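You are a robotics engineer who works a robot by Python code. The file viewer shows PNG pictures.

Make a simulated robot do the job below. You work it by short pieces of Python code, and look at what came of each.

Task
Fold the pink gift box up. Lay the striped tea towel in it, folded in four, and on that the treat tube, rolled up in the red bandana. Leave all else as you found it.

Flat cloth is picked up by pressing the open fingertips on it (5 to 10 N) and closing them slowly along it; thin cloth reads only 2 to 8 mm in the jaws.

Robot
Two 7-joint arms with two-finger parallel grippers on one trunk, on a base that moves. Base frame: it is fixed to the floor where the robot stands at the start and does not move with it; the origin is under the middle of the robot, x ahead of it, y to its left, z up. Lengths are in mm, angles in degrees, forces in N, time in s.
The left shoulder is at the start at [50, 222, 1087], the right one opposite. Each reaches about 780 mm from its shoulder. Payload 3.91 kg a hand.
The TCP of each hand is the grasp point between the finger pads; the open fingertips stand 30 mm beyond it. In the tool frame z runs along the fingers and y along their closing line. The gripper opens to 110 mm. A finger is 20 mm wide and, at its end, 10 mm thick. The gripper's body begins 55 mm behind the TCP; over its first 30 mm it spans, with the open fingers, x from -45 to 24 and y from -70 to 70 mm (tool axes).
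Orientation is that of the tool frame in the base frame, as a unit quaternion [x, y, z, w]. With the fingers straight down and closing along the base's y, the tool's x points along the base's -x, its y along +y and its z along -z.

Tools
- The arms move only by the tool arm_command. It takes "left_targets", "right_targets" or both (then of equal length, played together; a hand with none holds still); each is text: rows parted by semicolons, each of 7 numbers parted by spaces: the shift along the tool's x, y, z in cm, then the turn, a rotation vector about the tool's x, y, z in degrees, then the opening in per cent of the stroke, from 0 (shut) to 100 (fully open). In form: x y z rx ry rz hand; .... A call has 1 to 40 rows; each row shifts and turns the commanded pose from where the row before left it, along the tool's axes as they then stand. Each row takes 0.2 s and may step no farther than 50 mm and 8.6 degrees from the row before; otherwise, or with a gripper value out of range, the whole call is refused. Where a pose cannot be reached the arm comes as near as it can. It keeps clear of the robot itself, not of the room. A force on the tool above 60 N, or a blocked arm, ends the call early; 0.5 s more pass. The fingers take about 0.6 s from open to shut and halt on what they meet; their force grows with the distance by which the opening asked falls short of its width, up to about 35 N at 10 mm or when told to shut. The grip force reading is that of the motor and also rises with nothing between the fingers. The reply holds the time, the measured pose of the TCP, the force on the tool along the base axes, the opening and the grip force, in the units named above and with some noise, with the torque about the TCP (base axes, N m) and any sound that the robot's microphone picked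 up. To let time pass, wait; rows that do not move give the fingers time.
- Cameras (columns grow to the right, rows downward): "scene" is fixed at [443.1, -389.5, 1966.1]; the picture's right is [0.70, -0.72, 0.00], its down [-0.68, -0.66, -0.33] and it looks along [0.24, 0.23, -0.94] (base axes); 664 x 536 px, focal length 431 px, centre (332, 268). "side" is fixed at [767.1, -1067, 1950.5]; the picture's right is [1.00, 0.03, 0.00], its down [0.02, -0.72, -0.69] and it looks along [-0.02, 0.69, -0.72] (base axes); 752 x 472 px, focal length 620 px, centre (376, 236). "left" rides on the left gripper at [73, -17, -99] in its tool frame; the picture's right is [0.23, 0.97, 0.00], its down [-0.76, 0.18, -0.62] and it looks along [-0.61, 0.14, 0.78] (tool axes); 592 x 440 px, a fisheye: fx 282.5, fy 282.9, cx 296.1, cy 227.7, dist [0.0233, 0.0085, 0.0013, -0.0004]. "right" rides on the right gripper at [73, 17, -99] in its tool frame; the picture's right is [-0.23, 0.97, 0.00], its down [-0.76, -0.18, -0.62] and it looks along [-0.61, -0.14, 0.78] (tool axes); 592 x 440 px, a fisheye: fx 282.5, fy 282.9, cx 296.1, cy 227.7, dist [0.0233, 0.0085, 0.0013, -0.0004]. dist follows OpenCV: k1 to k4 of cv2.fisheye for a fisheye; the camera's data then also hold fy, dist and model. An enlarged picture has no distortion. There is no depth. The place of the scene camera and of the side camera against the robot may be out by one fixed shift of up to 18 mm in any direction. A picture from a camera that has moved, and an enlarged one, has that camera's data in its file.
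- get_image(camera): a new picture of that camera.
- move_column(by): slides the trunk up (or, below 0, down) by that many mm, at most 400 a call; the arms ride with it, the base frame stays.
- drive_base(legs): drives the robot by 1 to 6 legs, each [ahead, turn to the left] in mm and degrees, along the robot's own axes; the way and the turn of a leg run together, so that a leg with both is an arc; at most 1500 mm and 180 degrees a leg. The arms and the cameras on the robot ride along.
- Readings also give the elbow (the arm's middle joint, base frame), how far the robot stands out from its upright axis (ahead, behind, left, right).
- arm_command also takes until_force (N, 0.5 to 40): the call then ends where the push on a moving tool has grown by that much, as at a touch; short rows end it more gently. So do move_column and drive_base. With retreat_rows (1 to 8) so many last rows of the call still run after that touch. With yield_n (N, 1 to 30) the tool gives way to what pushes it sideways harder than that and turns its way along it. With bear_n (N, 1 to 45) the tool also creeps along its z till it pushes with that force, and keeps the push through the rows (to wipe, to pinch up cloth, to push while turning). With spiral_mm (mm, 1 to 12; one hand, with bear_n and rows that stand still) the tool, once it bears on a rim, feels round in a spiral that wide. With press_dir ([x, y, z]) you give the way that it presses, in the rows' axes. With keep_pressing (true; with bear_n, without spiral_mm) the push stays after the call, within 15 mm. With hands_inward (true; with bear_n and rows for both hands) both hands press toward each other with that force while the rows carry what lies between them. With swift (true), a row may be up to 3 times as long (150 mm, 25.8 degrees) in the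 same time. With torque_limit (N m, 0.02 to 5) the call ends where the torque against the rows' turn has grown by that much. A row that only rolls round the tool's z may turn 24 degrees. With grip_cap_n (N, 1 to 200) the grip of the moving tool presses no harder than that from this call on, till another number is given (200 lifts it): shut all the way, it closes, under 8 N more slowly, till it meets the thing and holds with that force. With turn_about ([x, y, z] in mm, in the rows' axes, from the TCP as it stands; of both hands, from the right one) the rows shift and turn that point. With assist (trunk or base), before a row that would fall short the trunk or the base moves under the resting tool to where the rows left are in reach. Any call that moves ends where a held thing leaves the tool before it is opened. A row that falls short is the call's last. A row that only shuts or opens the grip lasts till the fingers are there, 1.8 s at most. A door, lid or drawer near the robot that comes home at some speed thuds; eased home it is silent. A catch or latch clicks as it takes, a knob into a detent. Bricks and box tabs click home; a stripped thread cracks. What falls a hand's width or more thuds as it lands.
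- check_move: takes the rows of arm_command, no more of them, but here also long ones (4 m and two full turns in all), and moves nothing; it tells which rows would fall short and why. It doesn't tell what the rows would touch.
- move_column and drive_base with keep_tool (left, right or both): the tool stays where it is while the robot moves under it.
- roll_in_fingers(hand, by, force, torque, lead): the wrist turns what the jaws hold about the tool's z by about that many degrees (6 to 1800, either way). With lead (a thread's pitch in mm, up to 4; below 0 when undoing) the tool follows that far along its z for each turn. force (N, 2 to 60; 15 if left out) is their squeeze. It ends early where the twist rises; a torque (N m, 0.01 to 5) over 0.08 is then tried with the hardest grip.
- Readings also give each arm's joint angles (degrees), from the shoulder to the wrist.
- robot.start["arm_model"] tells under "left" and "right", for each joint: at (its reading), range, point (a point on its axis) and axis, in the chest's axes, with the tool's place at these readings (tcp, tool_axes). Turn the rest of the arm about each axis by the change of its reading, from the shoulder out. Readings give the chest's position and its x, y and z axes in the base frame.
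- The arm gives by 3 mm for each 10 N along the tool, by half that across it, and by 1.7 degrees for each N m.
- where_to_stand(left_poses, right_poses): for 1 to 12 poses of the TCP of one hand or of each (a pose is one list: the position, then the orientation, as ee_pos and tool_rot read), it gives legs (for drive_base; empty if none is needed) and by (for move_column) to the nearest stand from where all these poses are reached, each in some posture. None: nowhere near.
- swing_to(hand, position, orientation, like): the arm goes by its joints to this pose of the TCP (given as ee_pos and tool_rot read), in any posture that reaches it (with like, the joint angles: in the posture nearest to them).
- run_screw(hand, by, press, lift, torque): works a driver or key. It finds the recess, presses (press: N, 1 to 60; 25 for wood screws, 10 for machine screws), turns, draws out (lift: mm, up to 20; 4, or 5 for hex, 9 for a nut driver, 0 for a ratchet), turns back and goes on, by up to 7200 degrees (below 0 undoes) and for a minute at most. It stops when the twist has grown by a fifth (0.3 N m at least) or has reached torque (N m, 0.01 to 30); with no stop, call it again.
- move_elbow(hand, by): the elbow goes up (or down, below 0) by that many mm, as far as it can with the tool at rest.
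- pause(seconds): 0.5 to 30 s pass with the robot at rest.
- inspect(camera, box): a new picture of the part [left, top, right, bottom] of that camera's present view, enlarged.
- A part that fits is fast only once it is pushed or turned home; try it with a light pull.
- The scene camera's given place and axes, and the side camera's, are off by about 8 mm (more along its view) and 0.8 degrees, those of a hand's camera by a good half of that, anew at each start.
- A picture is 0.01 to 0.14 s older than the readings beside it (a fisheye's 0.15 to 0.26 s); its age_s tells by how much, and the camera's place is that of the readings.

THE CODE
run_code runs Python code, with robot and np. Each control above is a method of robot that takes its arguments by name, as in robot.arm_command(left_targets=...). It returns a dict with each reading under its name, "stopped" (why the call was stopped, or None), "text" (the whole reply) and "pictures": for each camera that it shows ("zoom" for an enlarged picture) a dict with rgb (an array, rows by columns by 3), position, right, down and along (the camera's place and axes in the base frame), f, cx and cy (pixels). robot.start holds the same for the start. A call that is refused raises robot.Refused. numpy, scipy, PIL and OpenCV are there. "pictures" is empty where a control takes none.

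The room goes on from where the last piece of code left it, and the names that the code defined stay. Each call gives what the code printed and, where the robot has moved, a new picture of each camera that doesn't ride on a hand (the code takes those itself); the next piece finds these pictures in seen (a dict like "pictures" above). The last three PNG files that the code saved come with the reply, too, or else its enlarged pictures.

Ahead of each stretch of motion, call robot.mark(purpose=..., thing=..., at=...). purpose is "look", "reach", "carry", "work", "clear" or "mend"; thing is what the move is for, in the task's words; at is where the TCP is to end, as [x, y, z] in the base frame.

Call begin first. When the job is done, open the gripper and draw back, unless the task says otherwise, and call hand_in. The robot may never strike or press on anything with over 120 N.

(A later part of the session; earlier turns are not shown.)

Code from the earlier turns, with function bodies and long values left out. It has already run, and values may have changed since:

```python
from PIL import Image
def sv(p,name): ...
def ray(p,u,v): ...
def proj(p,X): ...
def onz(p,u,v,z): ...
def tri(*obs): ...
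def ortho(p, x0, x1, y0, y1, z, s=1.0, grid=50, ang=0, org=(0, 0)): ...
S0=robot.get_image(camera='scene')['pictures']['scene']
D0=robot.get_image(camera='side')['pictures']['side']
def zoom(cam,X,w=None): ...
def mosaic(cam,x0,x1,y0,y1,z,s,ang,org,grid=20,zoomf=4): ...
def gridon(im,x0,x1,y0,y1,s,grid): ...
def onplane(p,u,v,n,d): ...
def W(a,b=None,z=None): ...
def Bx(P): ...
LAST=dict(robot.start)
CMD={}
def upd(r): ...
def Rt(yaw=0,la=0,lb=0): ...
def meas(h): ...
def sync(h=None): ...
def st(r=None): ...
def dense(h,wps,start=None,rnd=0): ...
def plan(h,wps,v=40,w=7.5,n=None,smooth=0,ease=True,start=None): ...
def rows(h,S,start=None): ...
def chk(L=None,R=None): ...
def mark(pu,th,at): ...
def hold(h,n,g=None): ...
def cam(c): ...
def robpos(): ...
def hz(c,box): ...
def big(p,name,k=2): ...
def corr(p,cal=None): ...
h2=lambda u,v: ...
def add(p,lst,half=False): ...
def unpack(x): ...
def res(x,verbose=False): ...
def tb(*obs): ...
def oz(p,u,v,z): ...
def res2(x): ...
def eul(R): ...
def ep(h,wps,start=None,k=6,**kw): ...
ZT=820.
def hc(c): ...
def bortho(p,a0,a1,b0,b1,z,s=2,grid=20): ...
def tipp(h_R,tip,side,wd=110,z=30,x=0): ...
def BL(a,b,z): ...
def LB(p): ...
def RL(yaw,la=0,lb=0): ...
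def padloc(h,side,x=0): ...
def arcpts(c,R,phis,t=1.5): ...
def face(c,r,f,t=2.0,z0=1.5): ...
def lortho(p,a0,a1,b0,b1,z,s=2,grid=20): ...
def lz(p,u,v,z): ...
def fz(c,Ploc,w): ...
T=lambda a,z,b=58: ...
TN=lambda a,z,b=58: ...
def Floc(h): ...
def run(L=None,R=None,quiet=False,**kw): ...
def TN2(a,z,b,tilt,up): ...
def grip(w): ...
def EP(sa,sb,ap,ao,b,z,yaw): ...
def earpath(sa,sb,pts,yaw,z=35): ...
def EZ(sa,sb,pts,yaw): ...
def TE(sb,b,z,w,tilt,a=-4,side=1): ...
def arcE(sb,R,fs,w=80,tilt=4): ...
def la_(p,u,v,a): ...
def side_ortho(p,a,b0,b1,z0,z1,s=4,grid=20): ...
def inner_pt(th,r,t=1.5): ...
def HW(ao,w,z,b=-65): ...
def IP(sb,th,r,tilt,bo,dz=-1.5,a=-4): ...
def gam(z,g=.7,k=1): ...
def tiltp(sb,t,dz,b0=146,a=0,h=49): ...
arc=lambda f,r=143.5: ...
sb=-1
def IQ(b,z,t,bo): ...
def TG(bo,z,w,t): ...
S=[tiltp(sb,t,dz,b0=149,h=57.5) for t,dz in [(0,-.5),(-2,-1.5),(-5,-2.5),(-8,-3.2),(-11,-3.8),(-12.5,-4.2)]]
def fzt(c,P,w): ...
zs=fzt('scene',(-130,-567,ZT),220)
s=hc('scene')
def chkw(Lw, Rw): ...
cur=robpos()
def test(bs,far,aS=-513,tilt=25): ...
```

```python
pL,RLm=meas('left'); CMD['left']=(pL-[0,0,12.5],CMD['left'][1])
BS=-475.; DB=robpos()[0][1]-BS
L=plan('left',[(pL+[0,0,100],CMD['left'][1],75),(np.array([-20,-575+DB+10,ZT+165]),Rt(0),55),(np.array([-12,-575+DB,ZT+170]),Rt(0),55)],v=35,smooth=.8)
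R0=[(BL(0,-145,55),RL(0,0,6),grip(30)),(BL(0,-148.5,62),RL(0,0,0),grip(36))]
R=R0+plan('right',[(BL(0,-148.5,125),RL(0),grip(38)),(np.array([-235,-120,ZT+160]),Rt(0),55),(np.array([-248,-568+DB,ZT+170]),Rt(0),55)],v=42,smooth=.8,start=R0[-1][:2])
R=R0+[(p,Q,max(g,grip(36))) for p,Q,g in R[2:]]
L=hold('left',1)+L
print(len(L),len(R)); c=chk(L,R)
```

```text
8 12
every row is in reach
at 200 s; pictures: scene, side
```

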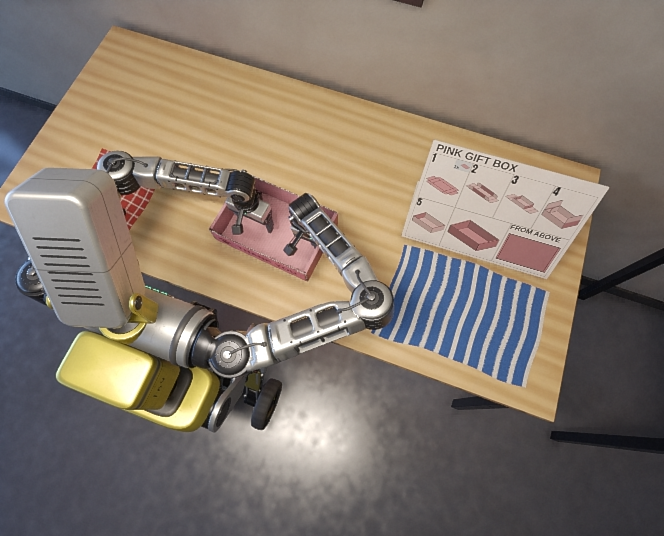

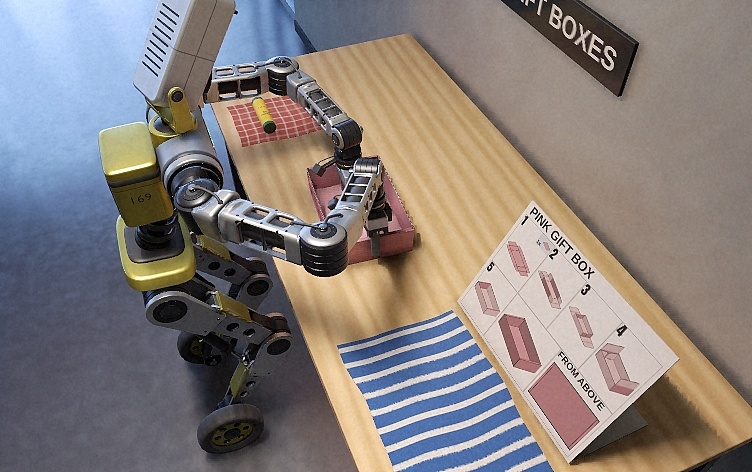

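```python
mark('clear','pink gift box',np.array([-248,-568+DB,ZT+170]))
L=hold('left',2)+L
r=run(L,R,grip_cap_n=200); sync()
sv(fz('scene',(0,0,30),170),'a.png'); big(hc('left'),'b.png'); big(hc('right'),'c.png')
```

```text
off left [-0.   0.2  0.6]
off right [-0.2 -1.4  0.3]
left p [-12.   11.6 990.6] z [-0.0, 0.0, -1.0] x [-1.0, -0.0, 0.0] F [-0.4  1.4 -0.3] w 61.4 g 0.1 j [100, -15, -85, 41, 94, -99, 57] elb [-184, 238, 1134]
right p [-248.2   17.   990.3] z [-0.01, 0.0, -1.0] x [-1.0, -0.0, 0.01] F [ 1.6 -0.2  0.5] w 60.2 g 0.1 j [117, 37, -93, 134, -64, 85, -85] elb [-239, -271, 1196]
  > time_s: 203.6
  > left joints allow a turn about the tool's z of: [230.0, -110.0]
  > right joints allow a turn about the tool's z of: [300.0, -90.0]
at 204 s; pictures: scene, side, a.png, b.png, c.png
```

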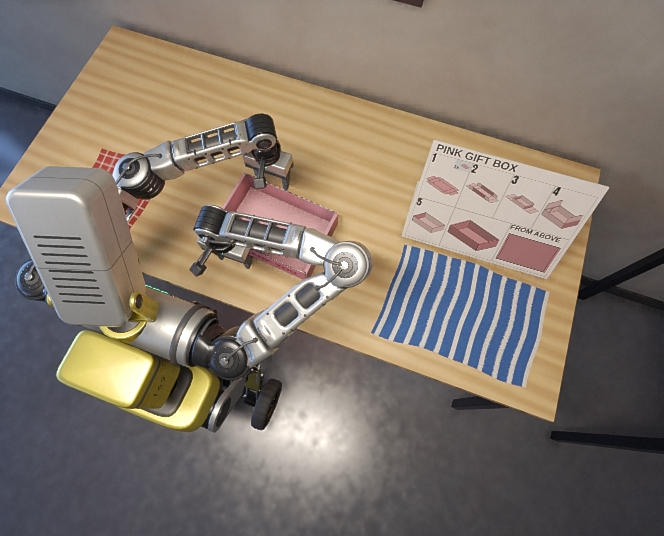

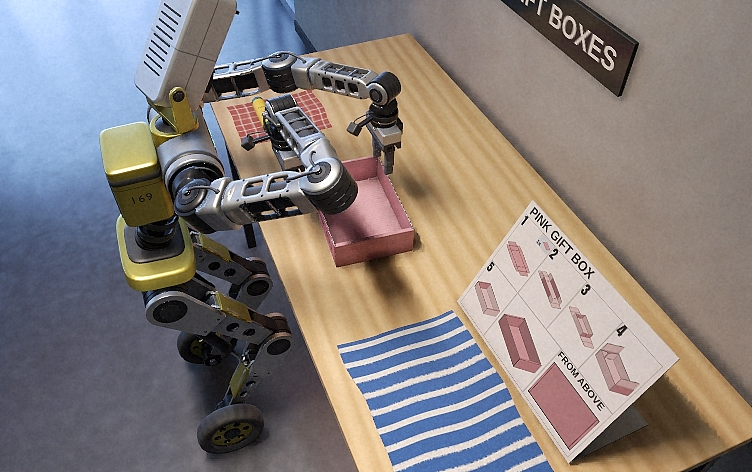

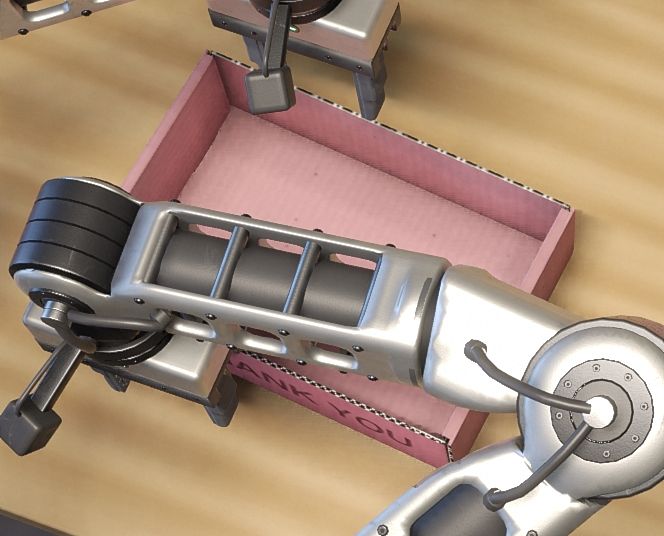

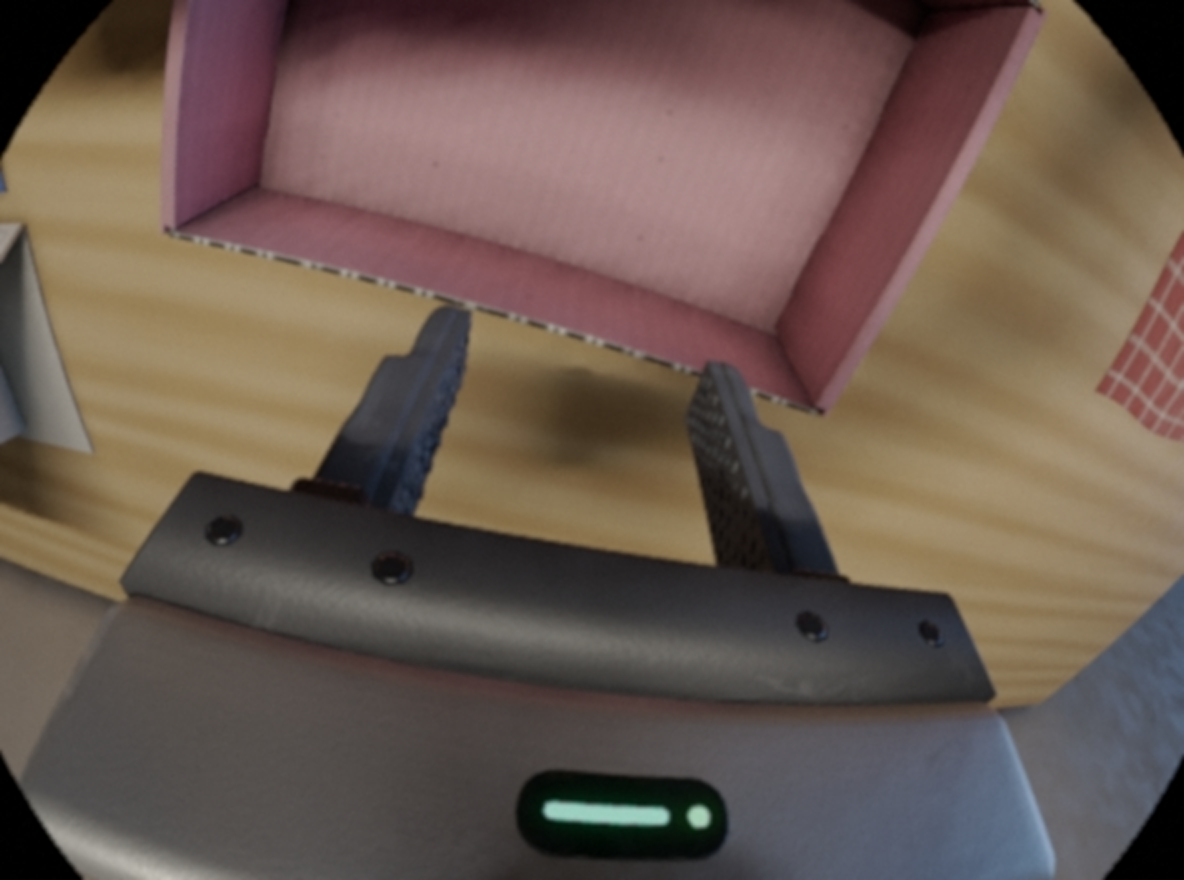

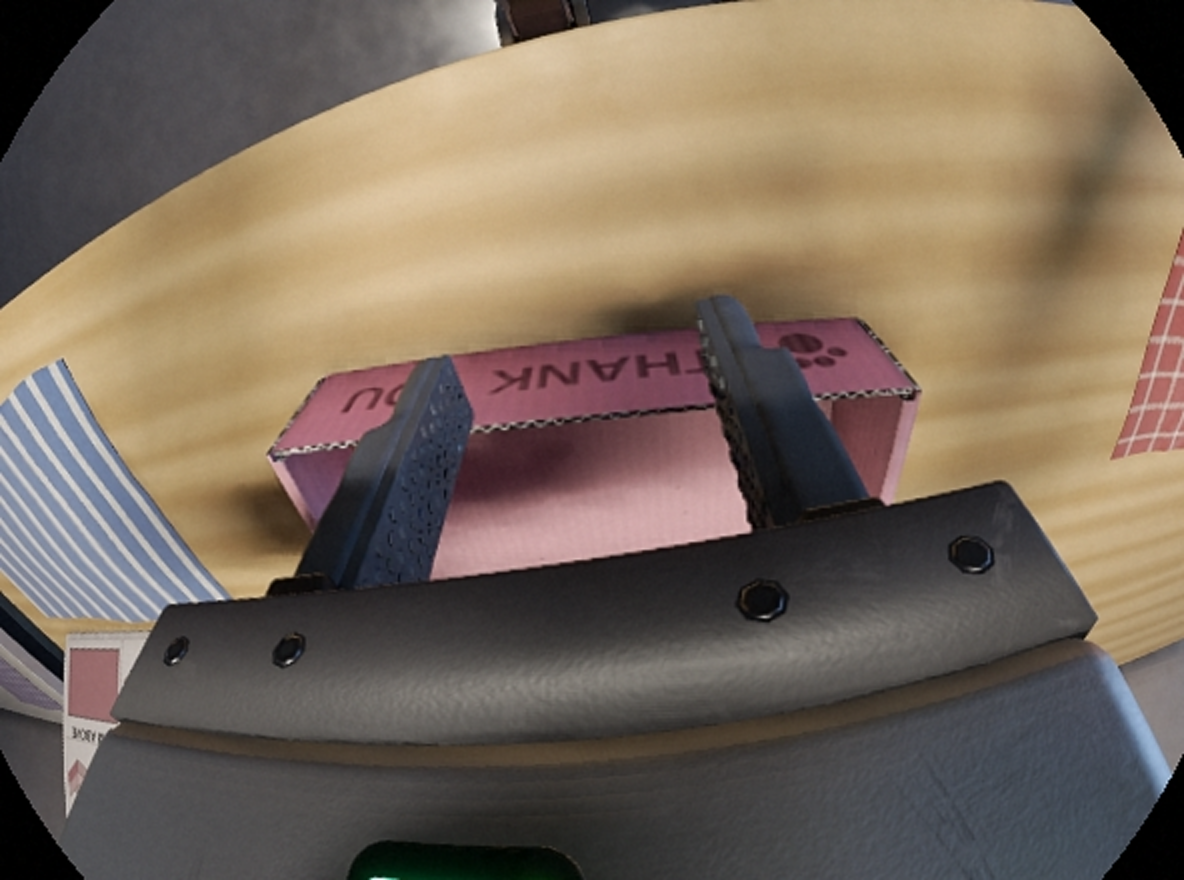

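```python
mark('reach','striped tea towel',np.array([-248,-568,ZT+170]))
(a0,b0),h0=robpos()
r=upd(robot.drive_base(legs=[[-170,0],[0,-90-h0],[float(b0-BS-100),0],[157.1,90]])); print(r['stopped'],robpos())
(a1,b1),h1=robpos()
if not r['stopped']:
    r=upd(robot.drive_base(legs=[[float(-513-a1),float(-h1)]])); print(r['stopped'],robpos())
sync(); st(r)
big(hc('left'),'b.png'); big(hc('right'),'c.png')
```

```text
None (array([-589.8, -475.6]), -2.1000000000000014)
None (array([-512.1, -479.5]), -0.10000000000000142)
left p [ -15.5 -576.5  990. ] z [-0.0, 0.0, -1.0] x [-1.0, -0.0, 0.0] F [1.  0.8 0.5] w 61.4 g 0.0 j [100, -15, -85, 41, 94, -99, 57] elb [-188, -350, 1134]
right p [-251.6 -571.5  989.5] z [-0.0, 0.0, -1.0] x [-1.0, -0.0, 0.0] F [ 0.5 -0.8 -0.2] w 60.2 g 0.0 j [117, 37, -93, 134, -65, 85, -85] elb [-243, -860, 1196]
  > time_s: 216.6
at 217 s; pictures: scene, side, b.png, c.png
```

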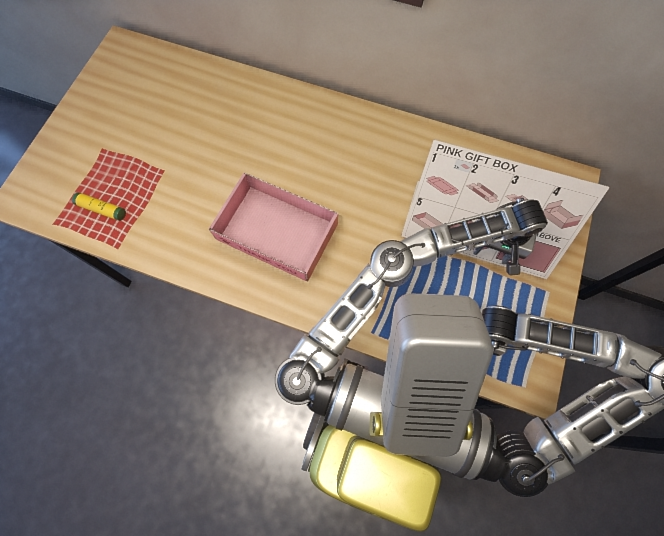

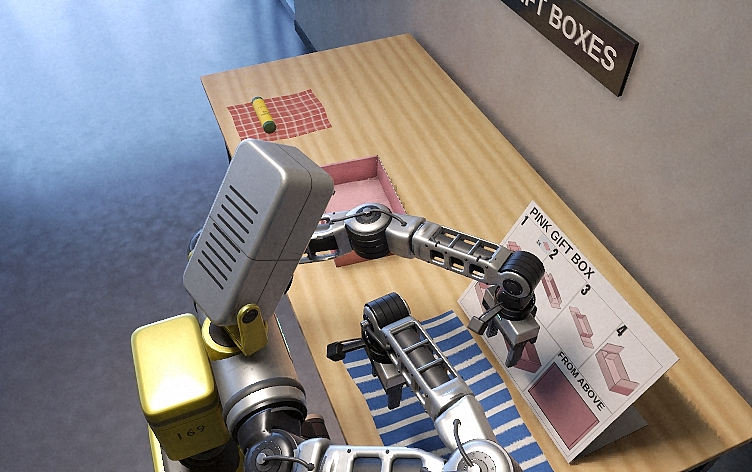

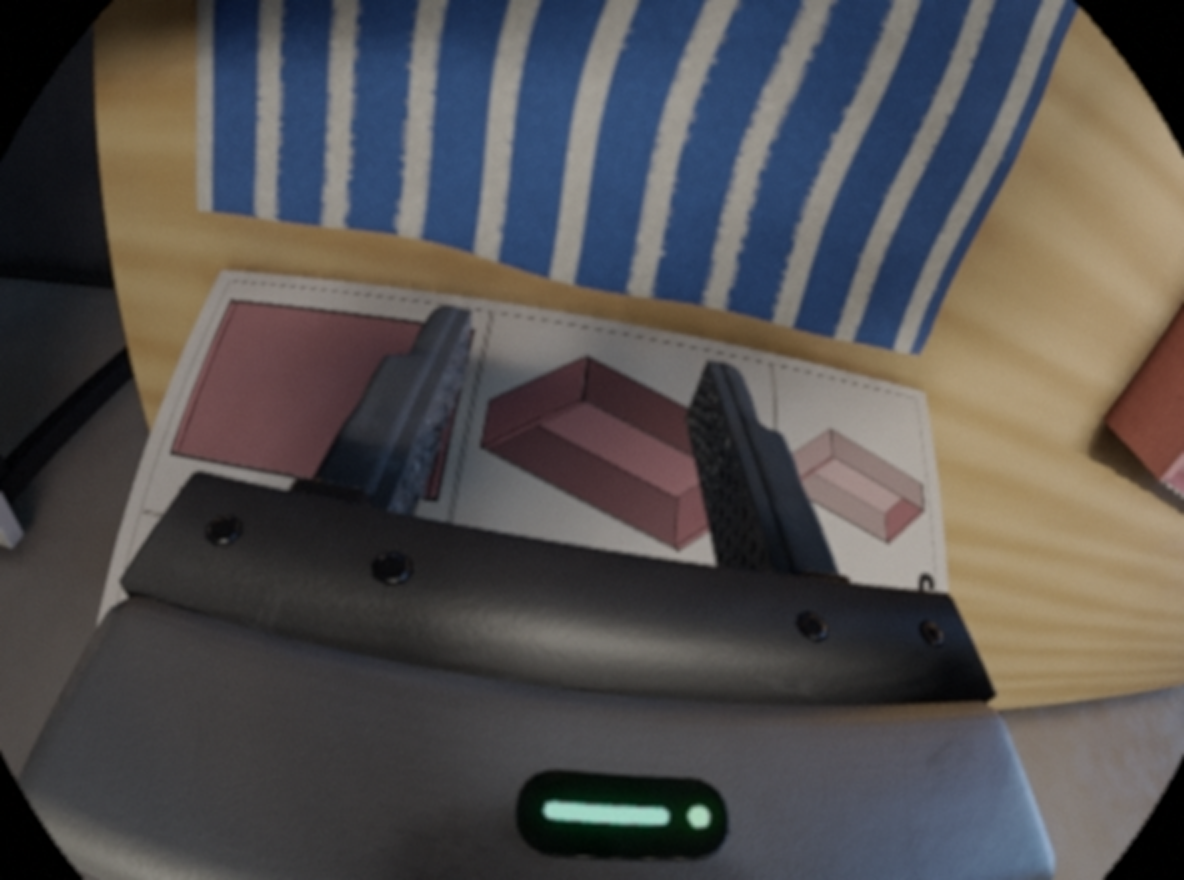

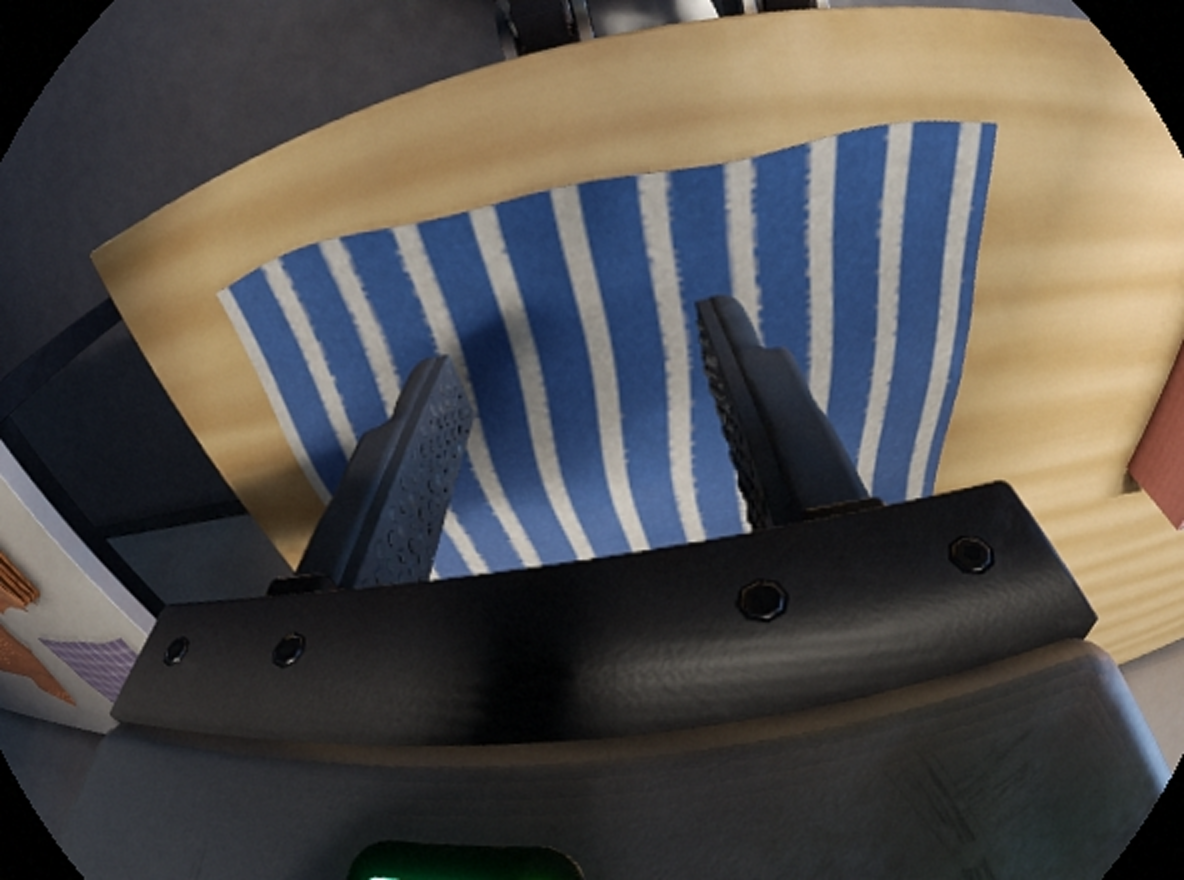

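```python
hl=hc('left'); hr=hc('right')
A=bortho(hl,-140,60,-820,-320,ZT+1,s=2,grid=20); B=bortho(hr,-340,-140,-820,-320,ZT+1,s=2,grid=20)
Image.fromarray(np.vstack([A,B])).save('a.png')
ZBOX=fz('scene',(0,0,40),170); ZBAN=fzt('scene',(-160,505,ZT),150); ZBAN2=fzt('side',(-160,505,ZT),140)
Image.fromarray(lortho(ZBOX,-130,130,-180,180,74,s=2.5,grid=20)).save('b.png')
Image.fromarray(bortho(ZBAN,-340,30,360,660,ZT+1,s=2.5,grid=20)).save('c.png')
```

```text
at 217 s; pictures: a.png, b.png, c.png
```

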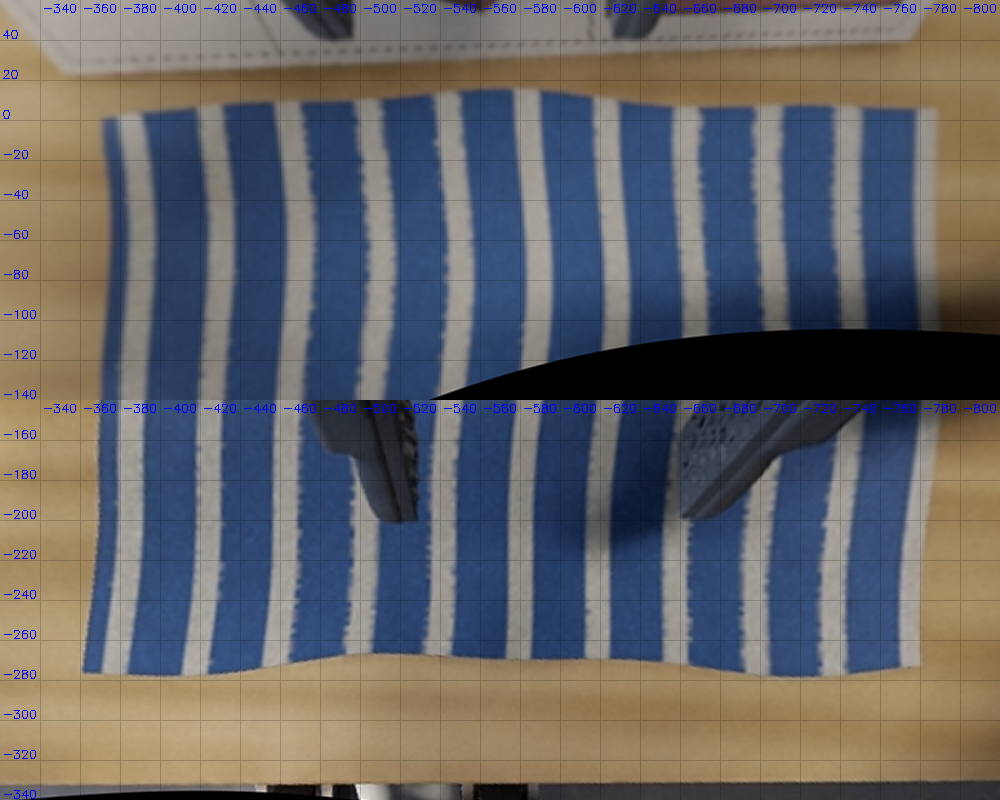

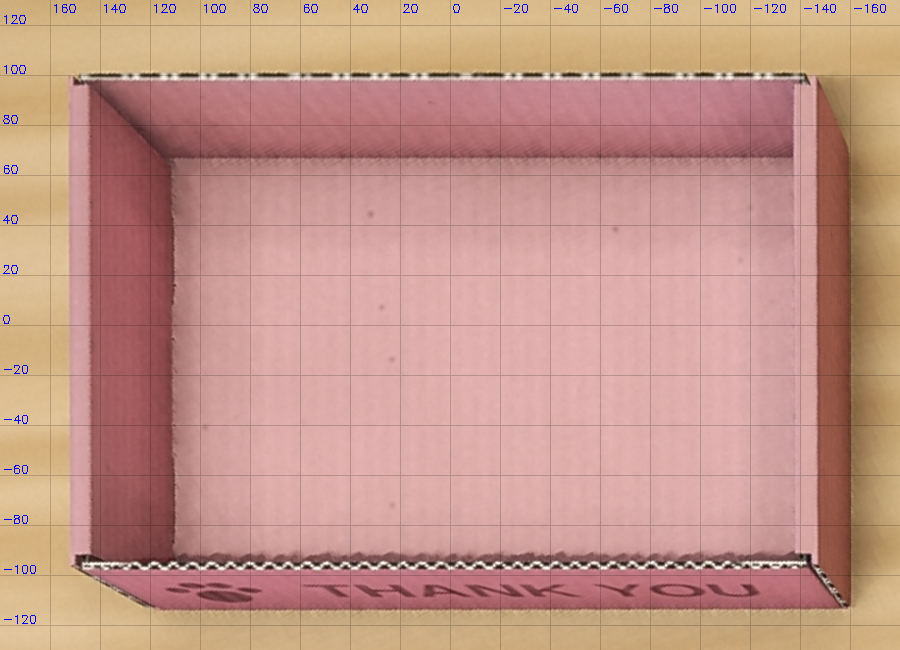

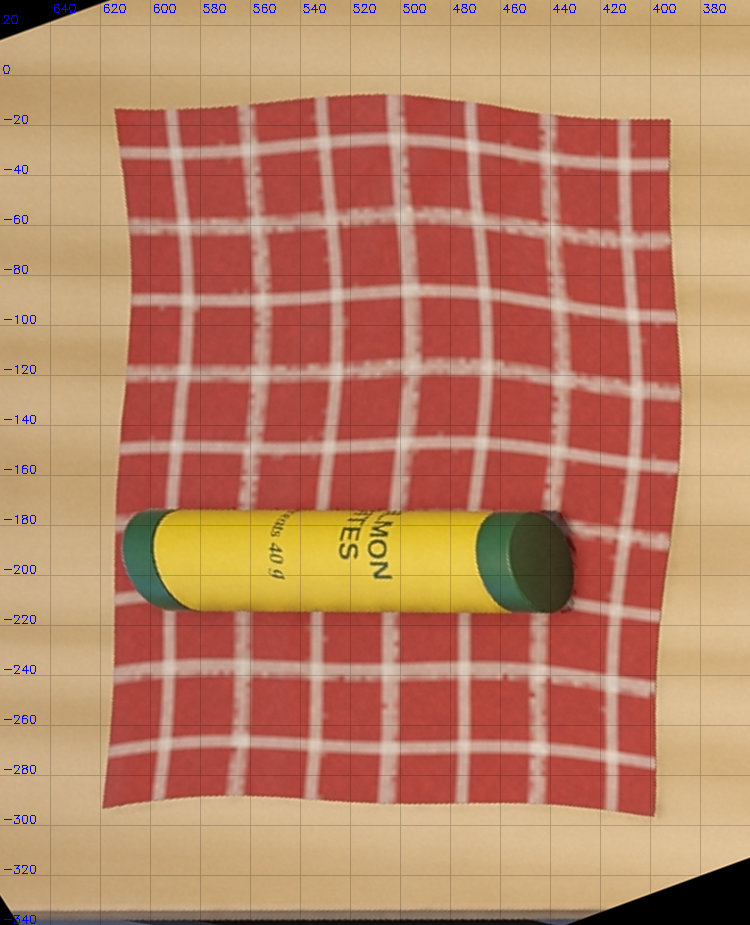

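```python
PF=np.array([-6,-583.5,ZT+34.5]); PN=np.array([-250,-576.5,ZT+34.5])
mark('reach','striped tea towel',PN)
Y1=Rt(-1.6)
L=plan('left',[(PF+[0,0,40],Y1,55),(PF,Y1,55)],v=35,n=6); R=plan('right',[(PN+[0,0,40],Y1,55),(PN,Y1,55)],v=35,n=6)
r=run(L,R,quiet=True); st(r)
def bear(L=None,R=None,n=7,**kw):
    r=run(L,R,quiet=True,bear_n=n,**kw); st(r); return r
mark('work','striped tea towel: pinch the mid-line',PN)
gs=[55,55,55,48,41,34,27,20,13,6,0,0]
r=bear([(PF,Y1,g) for g in gs],[(PN,Y1,g) for g in gs],n=7)
big(hc('left'),'a.png'); big(hc('right'),'b.png'); sv(fzt('side',(-130,-570,ZT+30),300),'c.png')
```

```text
left p [  -6.6 -582.5  855.7] z [-0.0, -0.0, -1.0] x [-1.0, 0.03, 0.0] F [ 0.4 -1.1  1. ] w 61.4 g 0.0 j [85, -16, -90, 39, 86, -87, 54] elb [-186, -355, 1060]
right p [-250.5 -577.   854.8] z [0.0, 0.0, -1.0] x [-1.0, 0.03, -0.0] F [0.2 0.1 0.5] w 60.2 g 0.0 j [101, 35, -110, 138, -94, 74, -76] elb [-213, -852, 1125]
  > time_s: 219.0
  > left joints allow a turn about the tool's z of: [220.0, -120.0]
  > right joints allow a turn about the tool's z of: [250.0, -90.0]
left p [  -6.8 -583.7  851.4] z [0.0, 0.0, -1.0] x [-1.0, 0.02, -0.0] F [-1.1 -0.1  9. ] w 9.6 g 34.5 j [84, -17, -89, 38, 85, -87, 54] elb [-187, -359, 1057]
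right p [-250.1 -576.2  851.5] z [0.0, 0.0, -1.0] x [-1.0, 0.03, -0.0] F [ 2.1 -0.7  7.4] w 10.3 g 33.6 j [100, 35, -110, 138, -95, 74, -76] elb [-213, -852, 1121]
  > time_s: 228.1
  > left joints allow a turn about the tool's z of: [220.0, -120.0]
  > right joints allow a turn about the tool's z of: [250.0, -90.0]
at 228 s; pictures: scene, side, a.png, b.png, c.png
```

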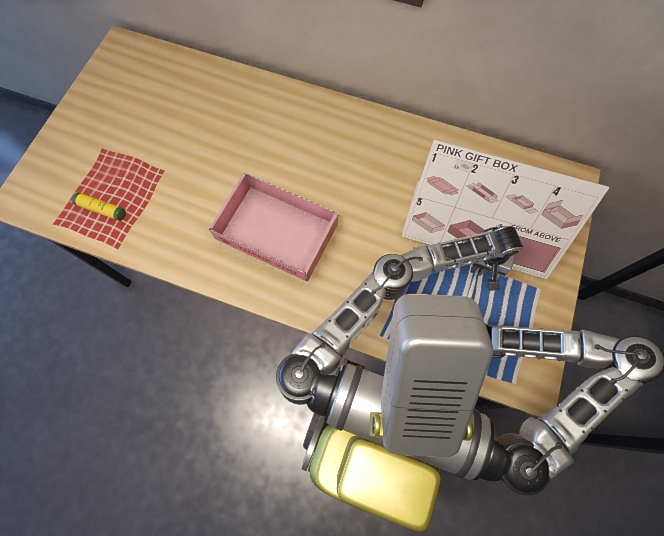

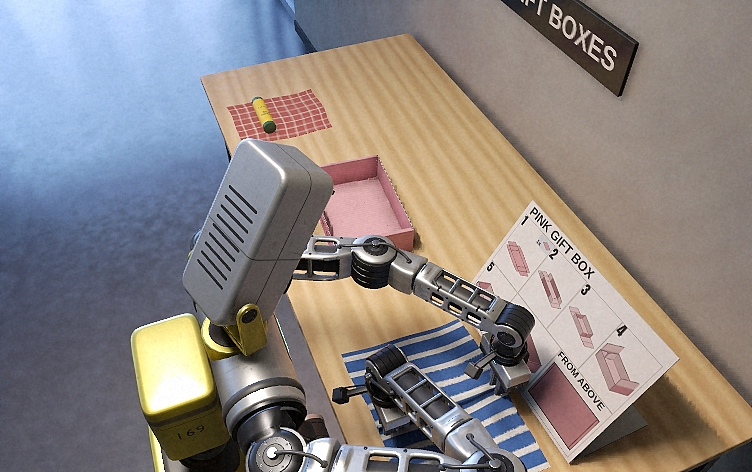

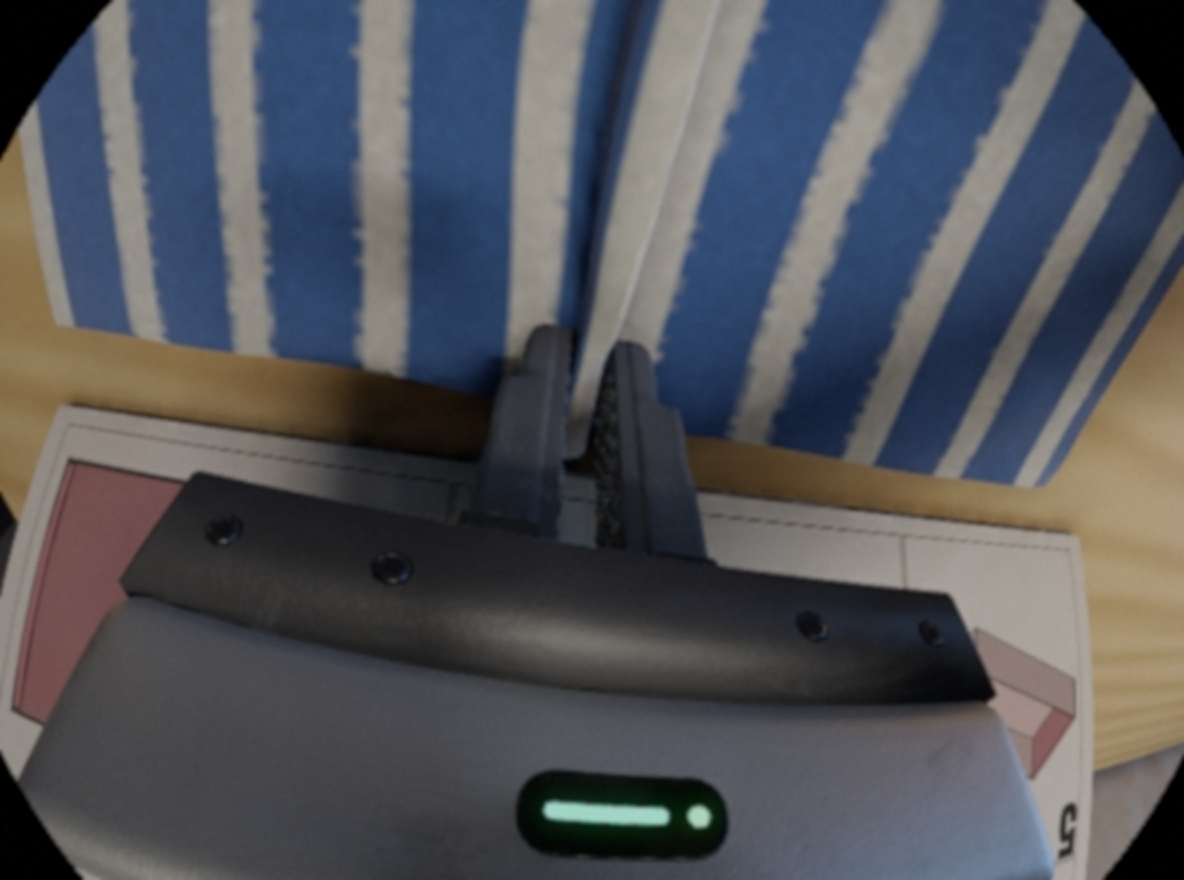

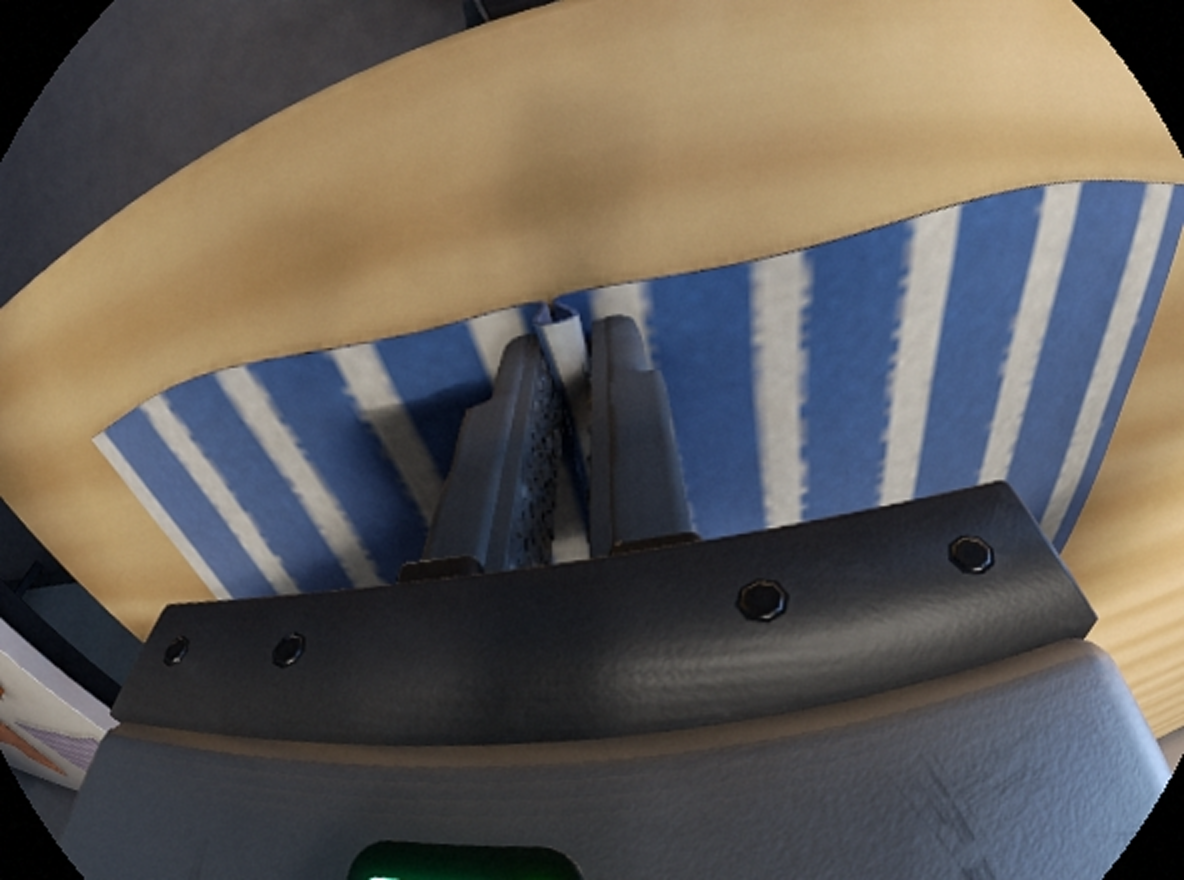

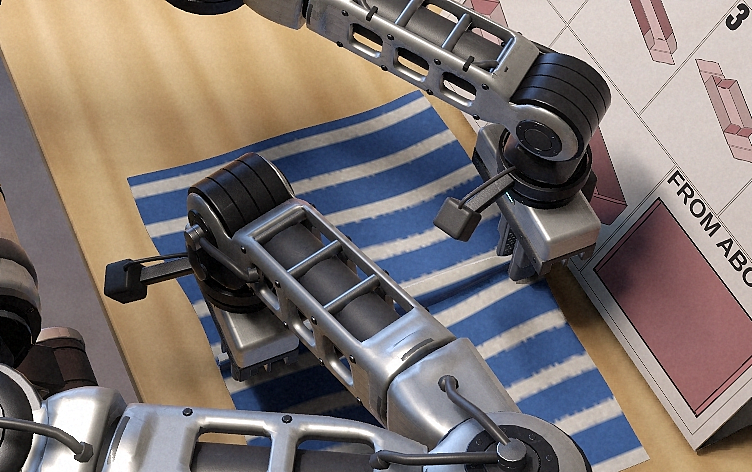

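```python
for h in('left','right'):
    p,Q=meas(h); CMD[h]=(p-[0,0,LAST[h+'_wrist_force'][2]/2.6],CMD[h][1])
TF=np.array([-14,-578,ZT+222.]); TN=np.array([-258,-578,ZT+222.])
mark('work','striped tea towel: first fold',TN)
L=plan('left',[(TF,Rt(0),0)],v=22,n=10); R=plan('right',[(TN,Rt(0),0)],v=22,n=10)
r=run(L,R); sync()
big(hc('left'),'a.png'); big(hc('right'),'b.png'); sv(fzt('side',(-130,-570,ZT+80),300),'c.png')
```

```text
off left [-0.3  0.1  0.2]
off right [-0.2 -0.4  0.6]
left p [ -14.3 -577.9 1042.2] z [-0.0, -0.0, -1.0] x [-1.0, -0.0, 0.0] F [-0.3  0.   0. ] w 7.7 g 30.3 j [105, -20, -78, 31, 91, -105, 52] elb [-200, -371, 1155]
right p [-258.2 -578.4 1042.6] z [-0.0, -0.0, -1.0] x [-1.0, -0.0, 0.0] F [ 0.1 -0.5 -1.8] w 10.1 g 32.9 j [123, 38, -87, 130, -55, 91, -87] elb [-258, -866, 1215]
  > time_s: 230.6
  > left joints allow a turn about the tool's z of: [220.0, -120.0]
  > right joints allow a turn about the tool's z of: [290.0, -100.0]
at 232 s; pictures: scene, side, a.png, b.png, c.png
```

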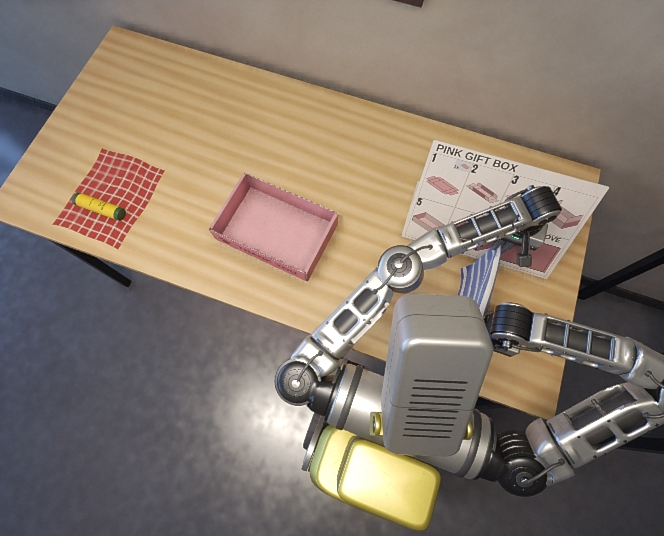

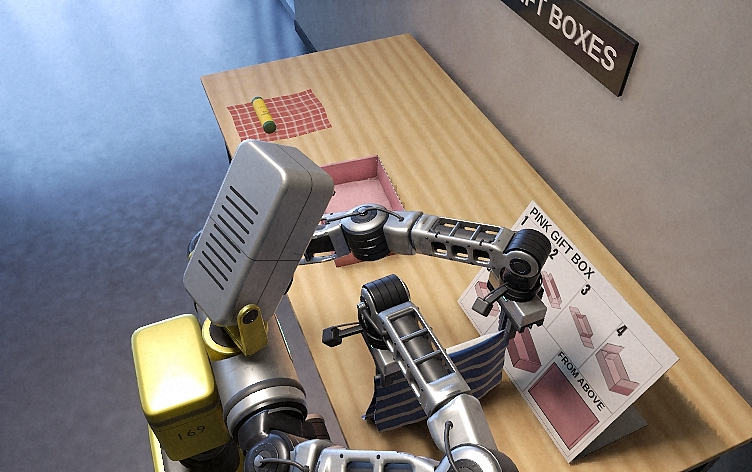

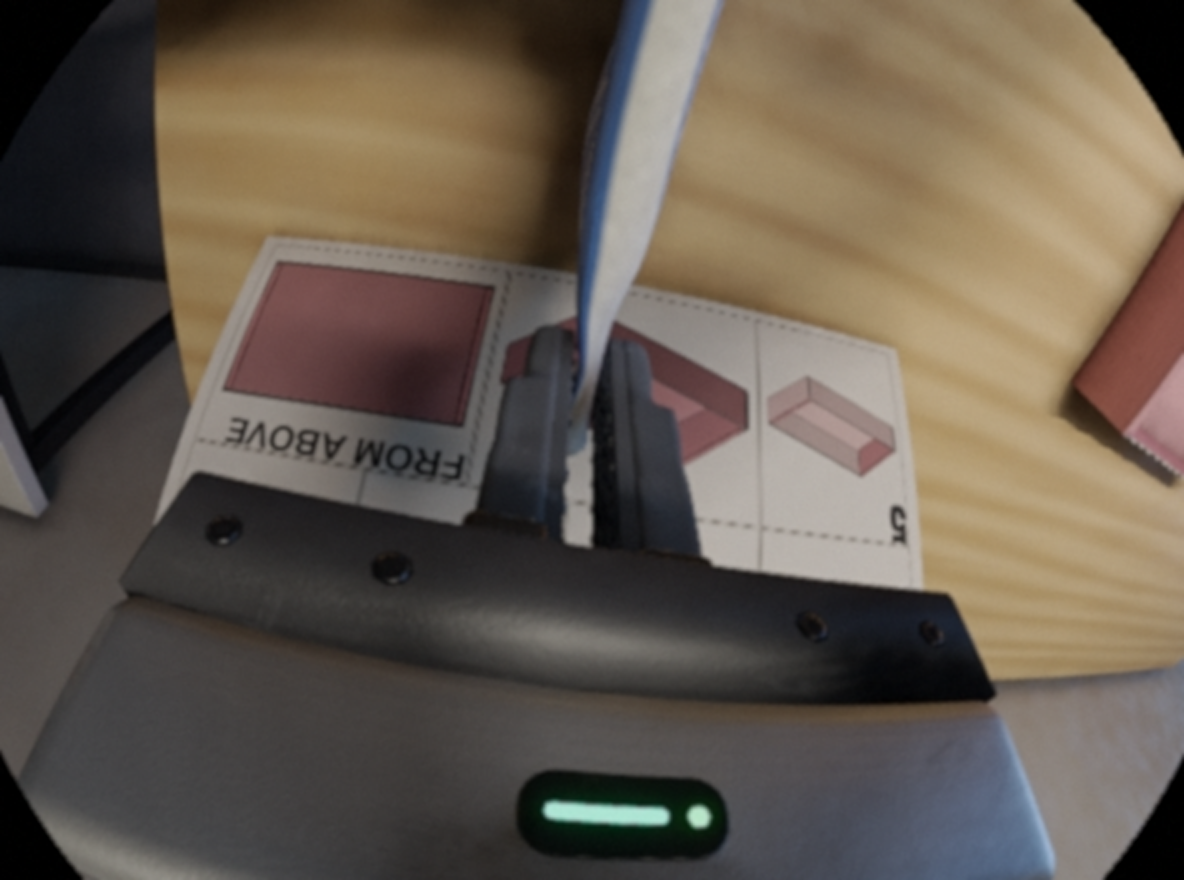

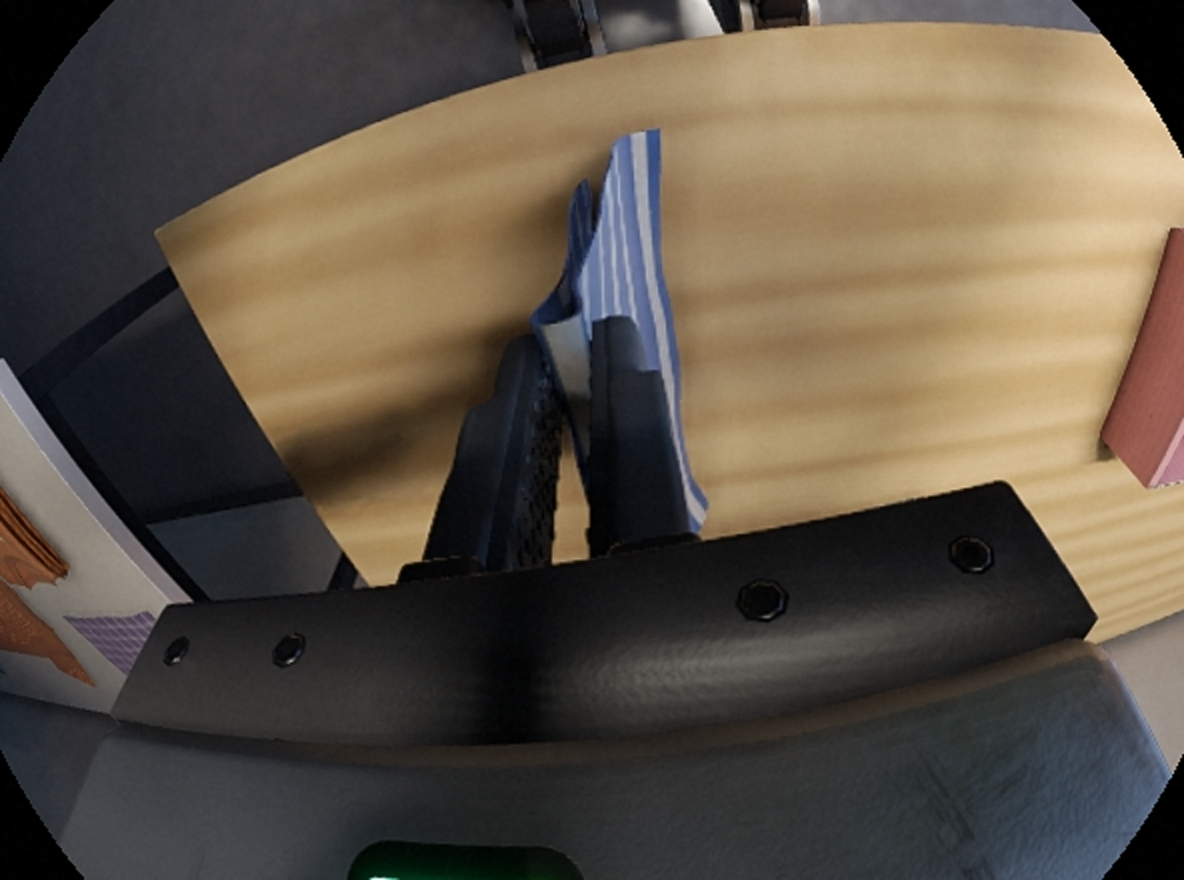

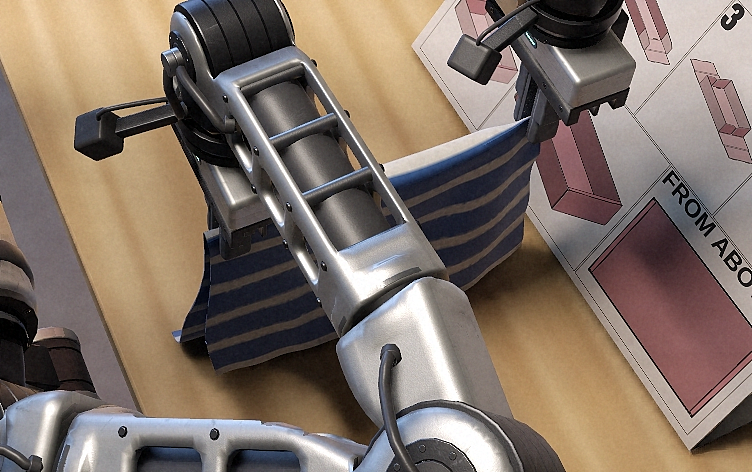

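```python
hr=hc('right'); zd=fzt('side',(-130,-570,ZT+80),300); zs=fzt('scene',(-100,-570,ZT+80),160)
print(tb((hr,330,65),(zd,174,335)), tb((hr,292.5,91),(zd,214,370)))
sv(zs,'a.png'); sv(hz('right',[240,40,400,280]),'b.png'); sv(fzt('side',(-30,-570,ZT+110),140),'c.png')
```

```text
(array([-285.7, -534.8,  818.7]), array([0.6, 0.6])) (array([-268.7, -579.4,  830. ]), array([0.5, 0.5]))
at 233 s; pictures: a.png, b.png, c.png
```

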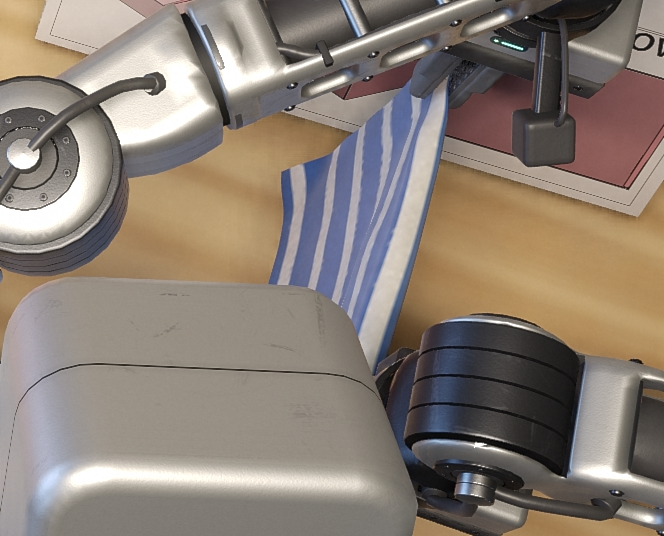

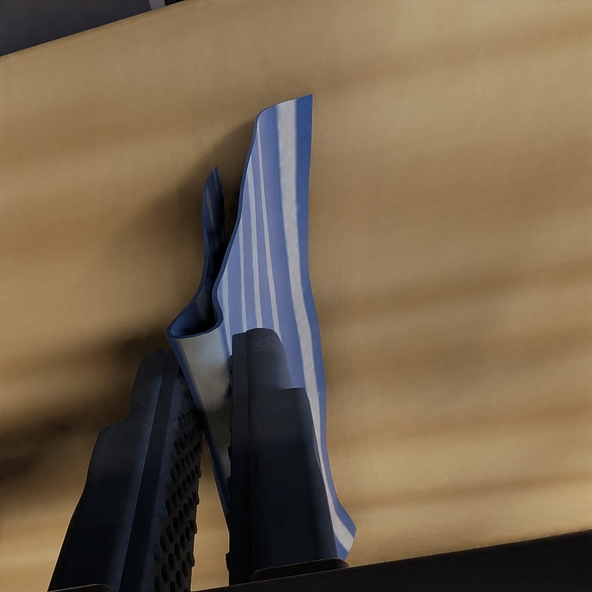

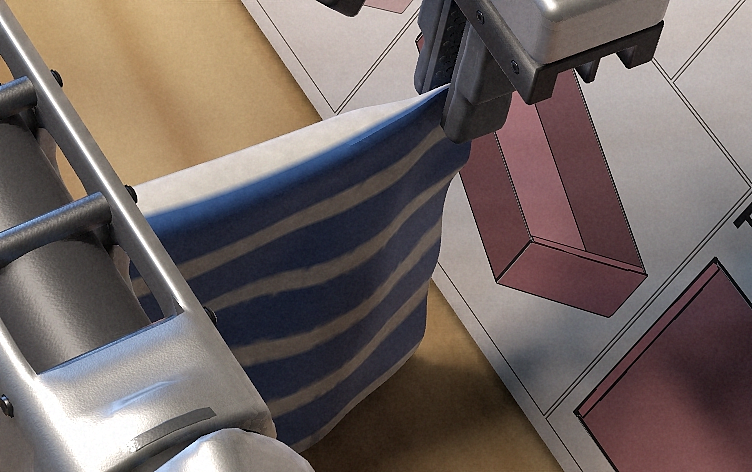

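```python
def tipw(a,b,zt,Q): return np.array([a,b,ZT+zt])-Q.apply([0,0,30])
def drape(a):
    return [(tipw(a,b,z,Rt(0,0,t)),Rt(0,0,t),0) for b,z,t in [(-572,206,0),(-540,178,2),(-480,118,10),(-420,56,19),(-392,26,23),(-377,13,24)]]
upL=plan('left',[(np.array([-16,-590,ZT+255.]),Rt(0),0)],v=15,n=3); upR=plan('right',[(np.array([-260,-590,ZT+255.]),Rt(0),0)],v=15,n=3)
upL+=[upL[-1]]; upR+=[upR[-1]]
dL=plan('left',drape(-16),v=24,n=14,start=upL[-1][:2]); dR=plan('right',drape(-260),v=24,n=14,start=upR[-1][:2])
c=chk(upL+dL,upR+dR)
```

```text
left hand would fall short: row 3 (row 3: joint 2 at its end (1 is at the shoulder); short by 13.0 mm and 0.0 degrees; another posture of the arm reaches the last pose; with assist the robot looks for a place from which the rows are in reach)
at 233 s; pictures: scene, side
```

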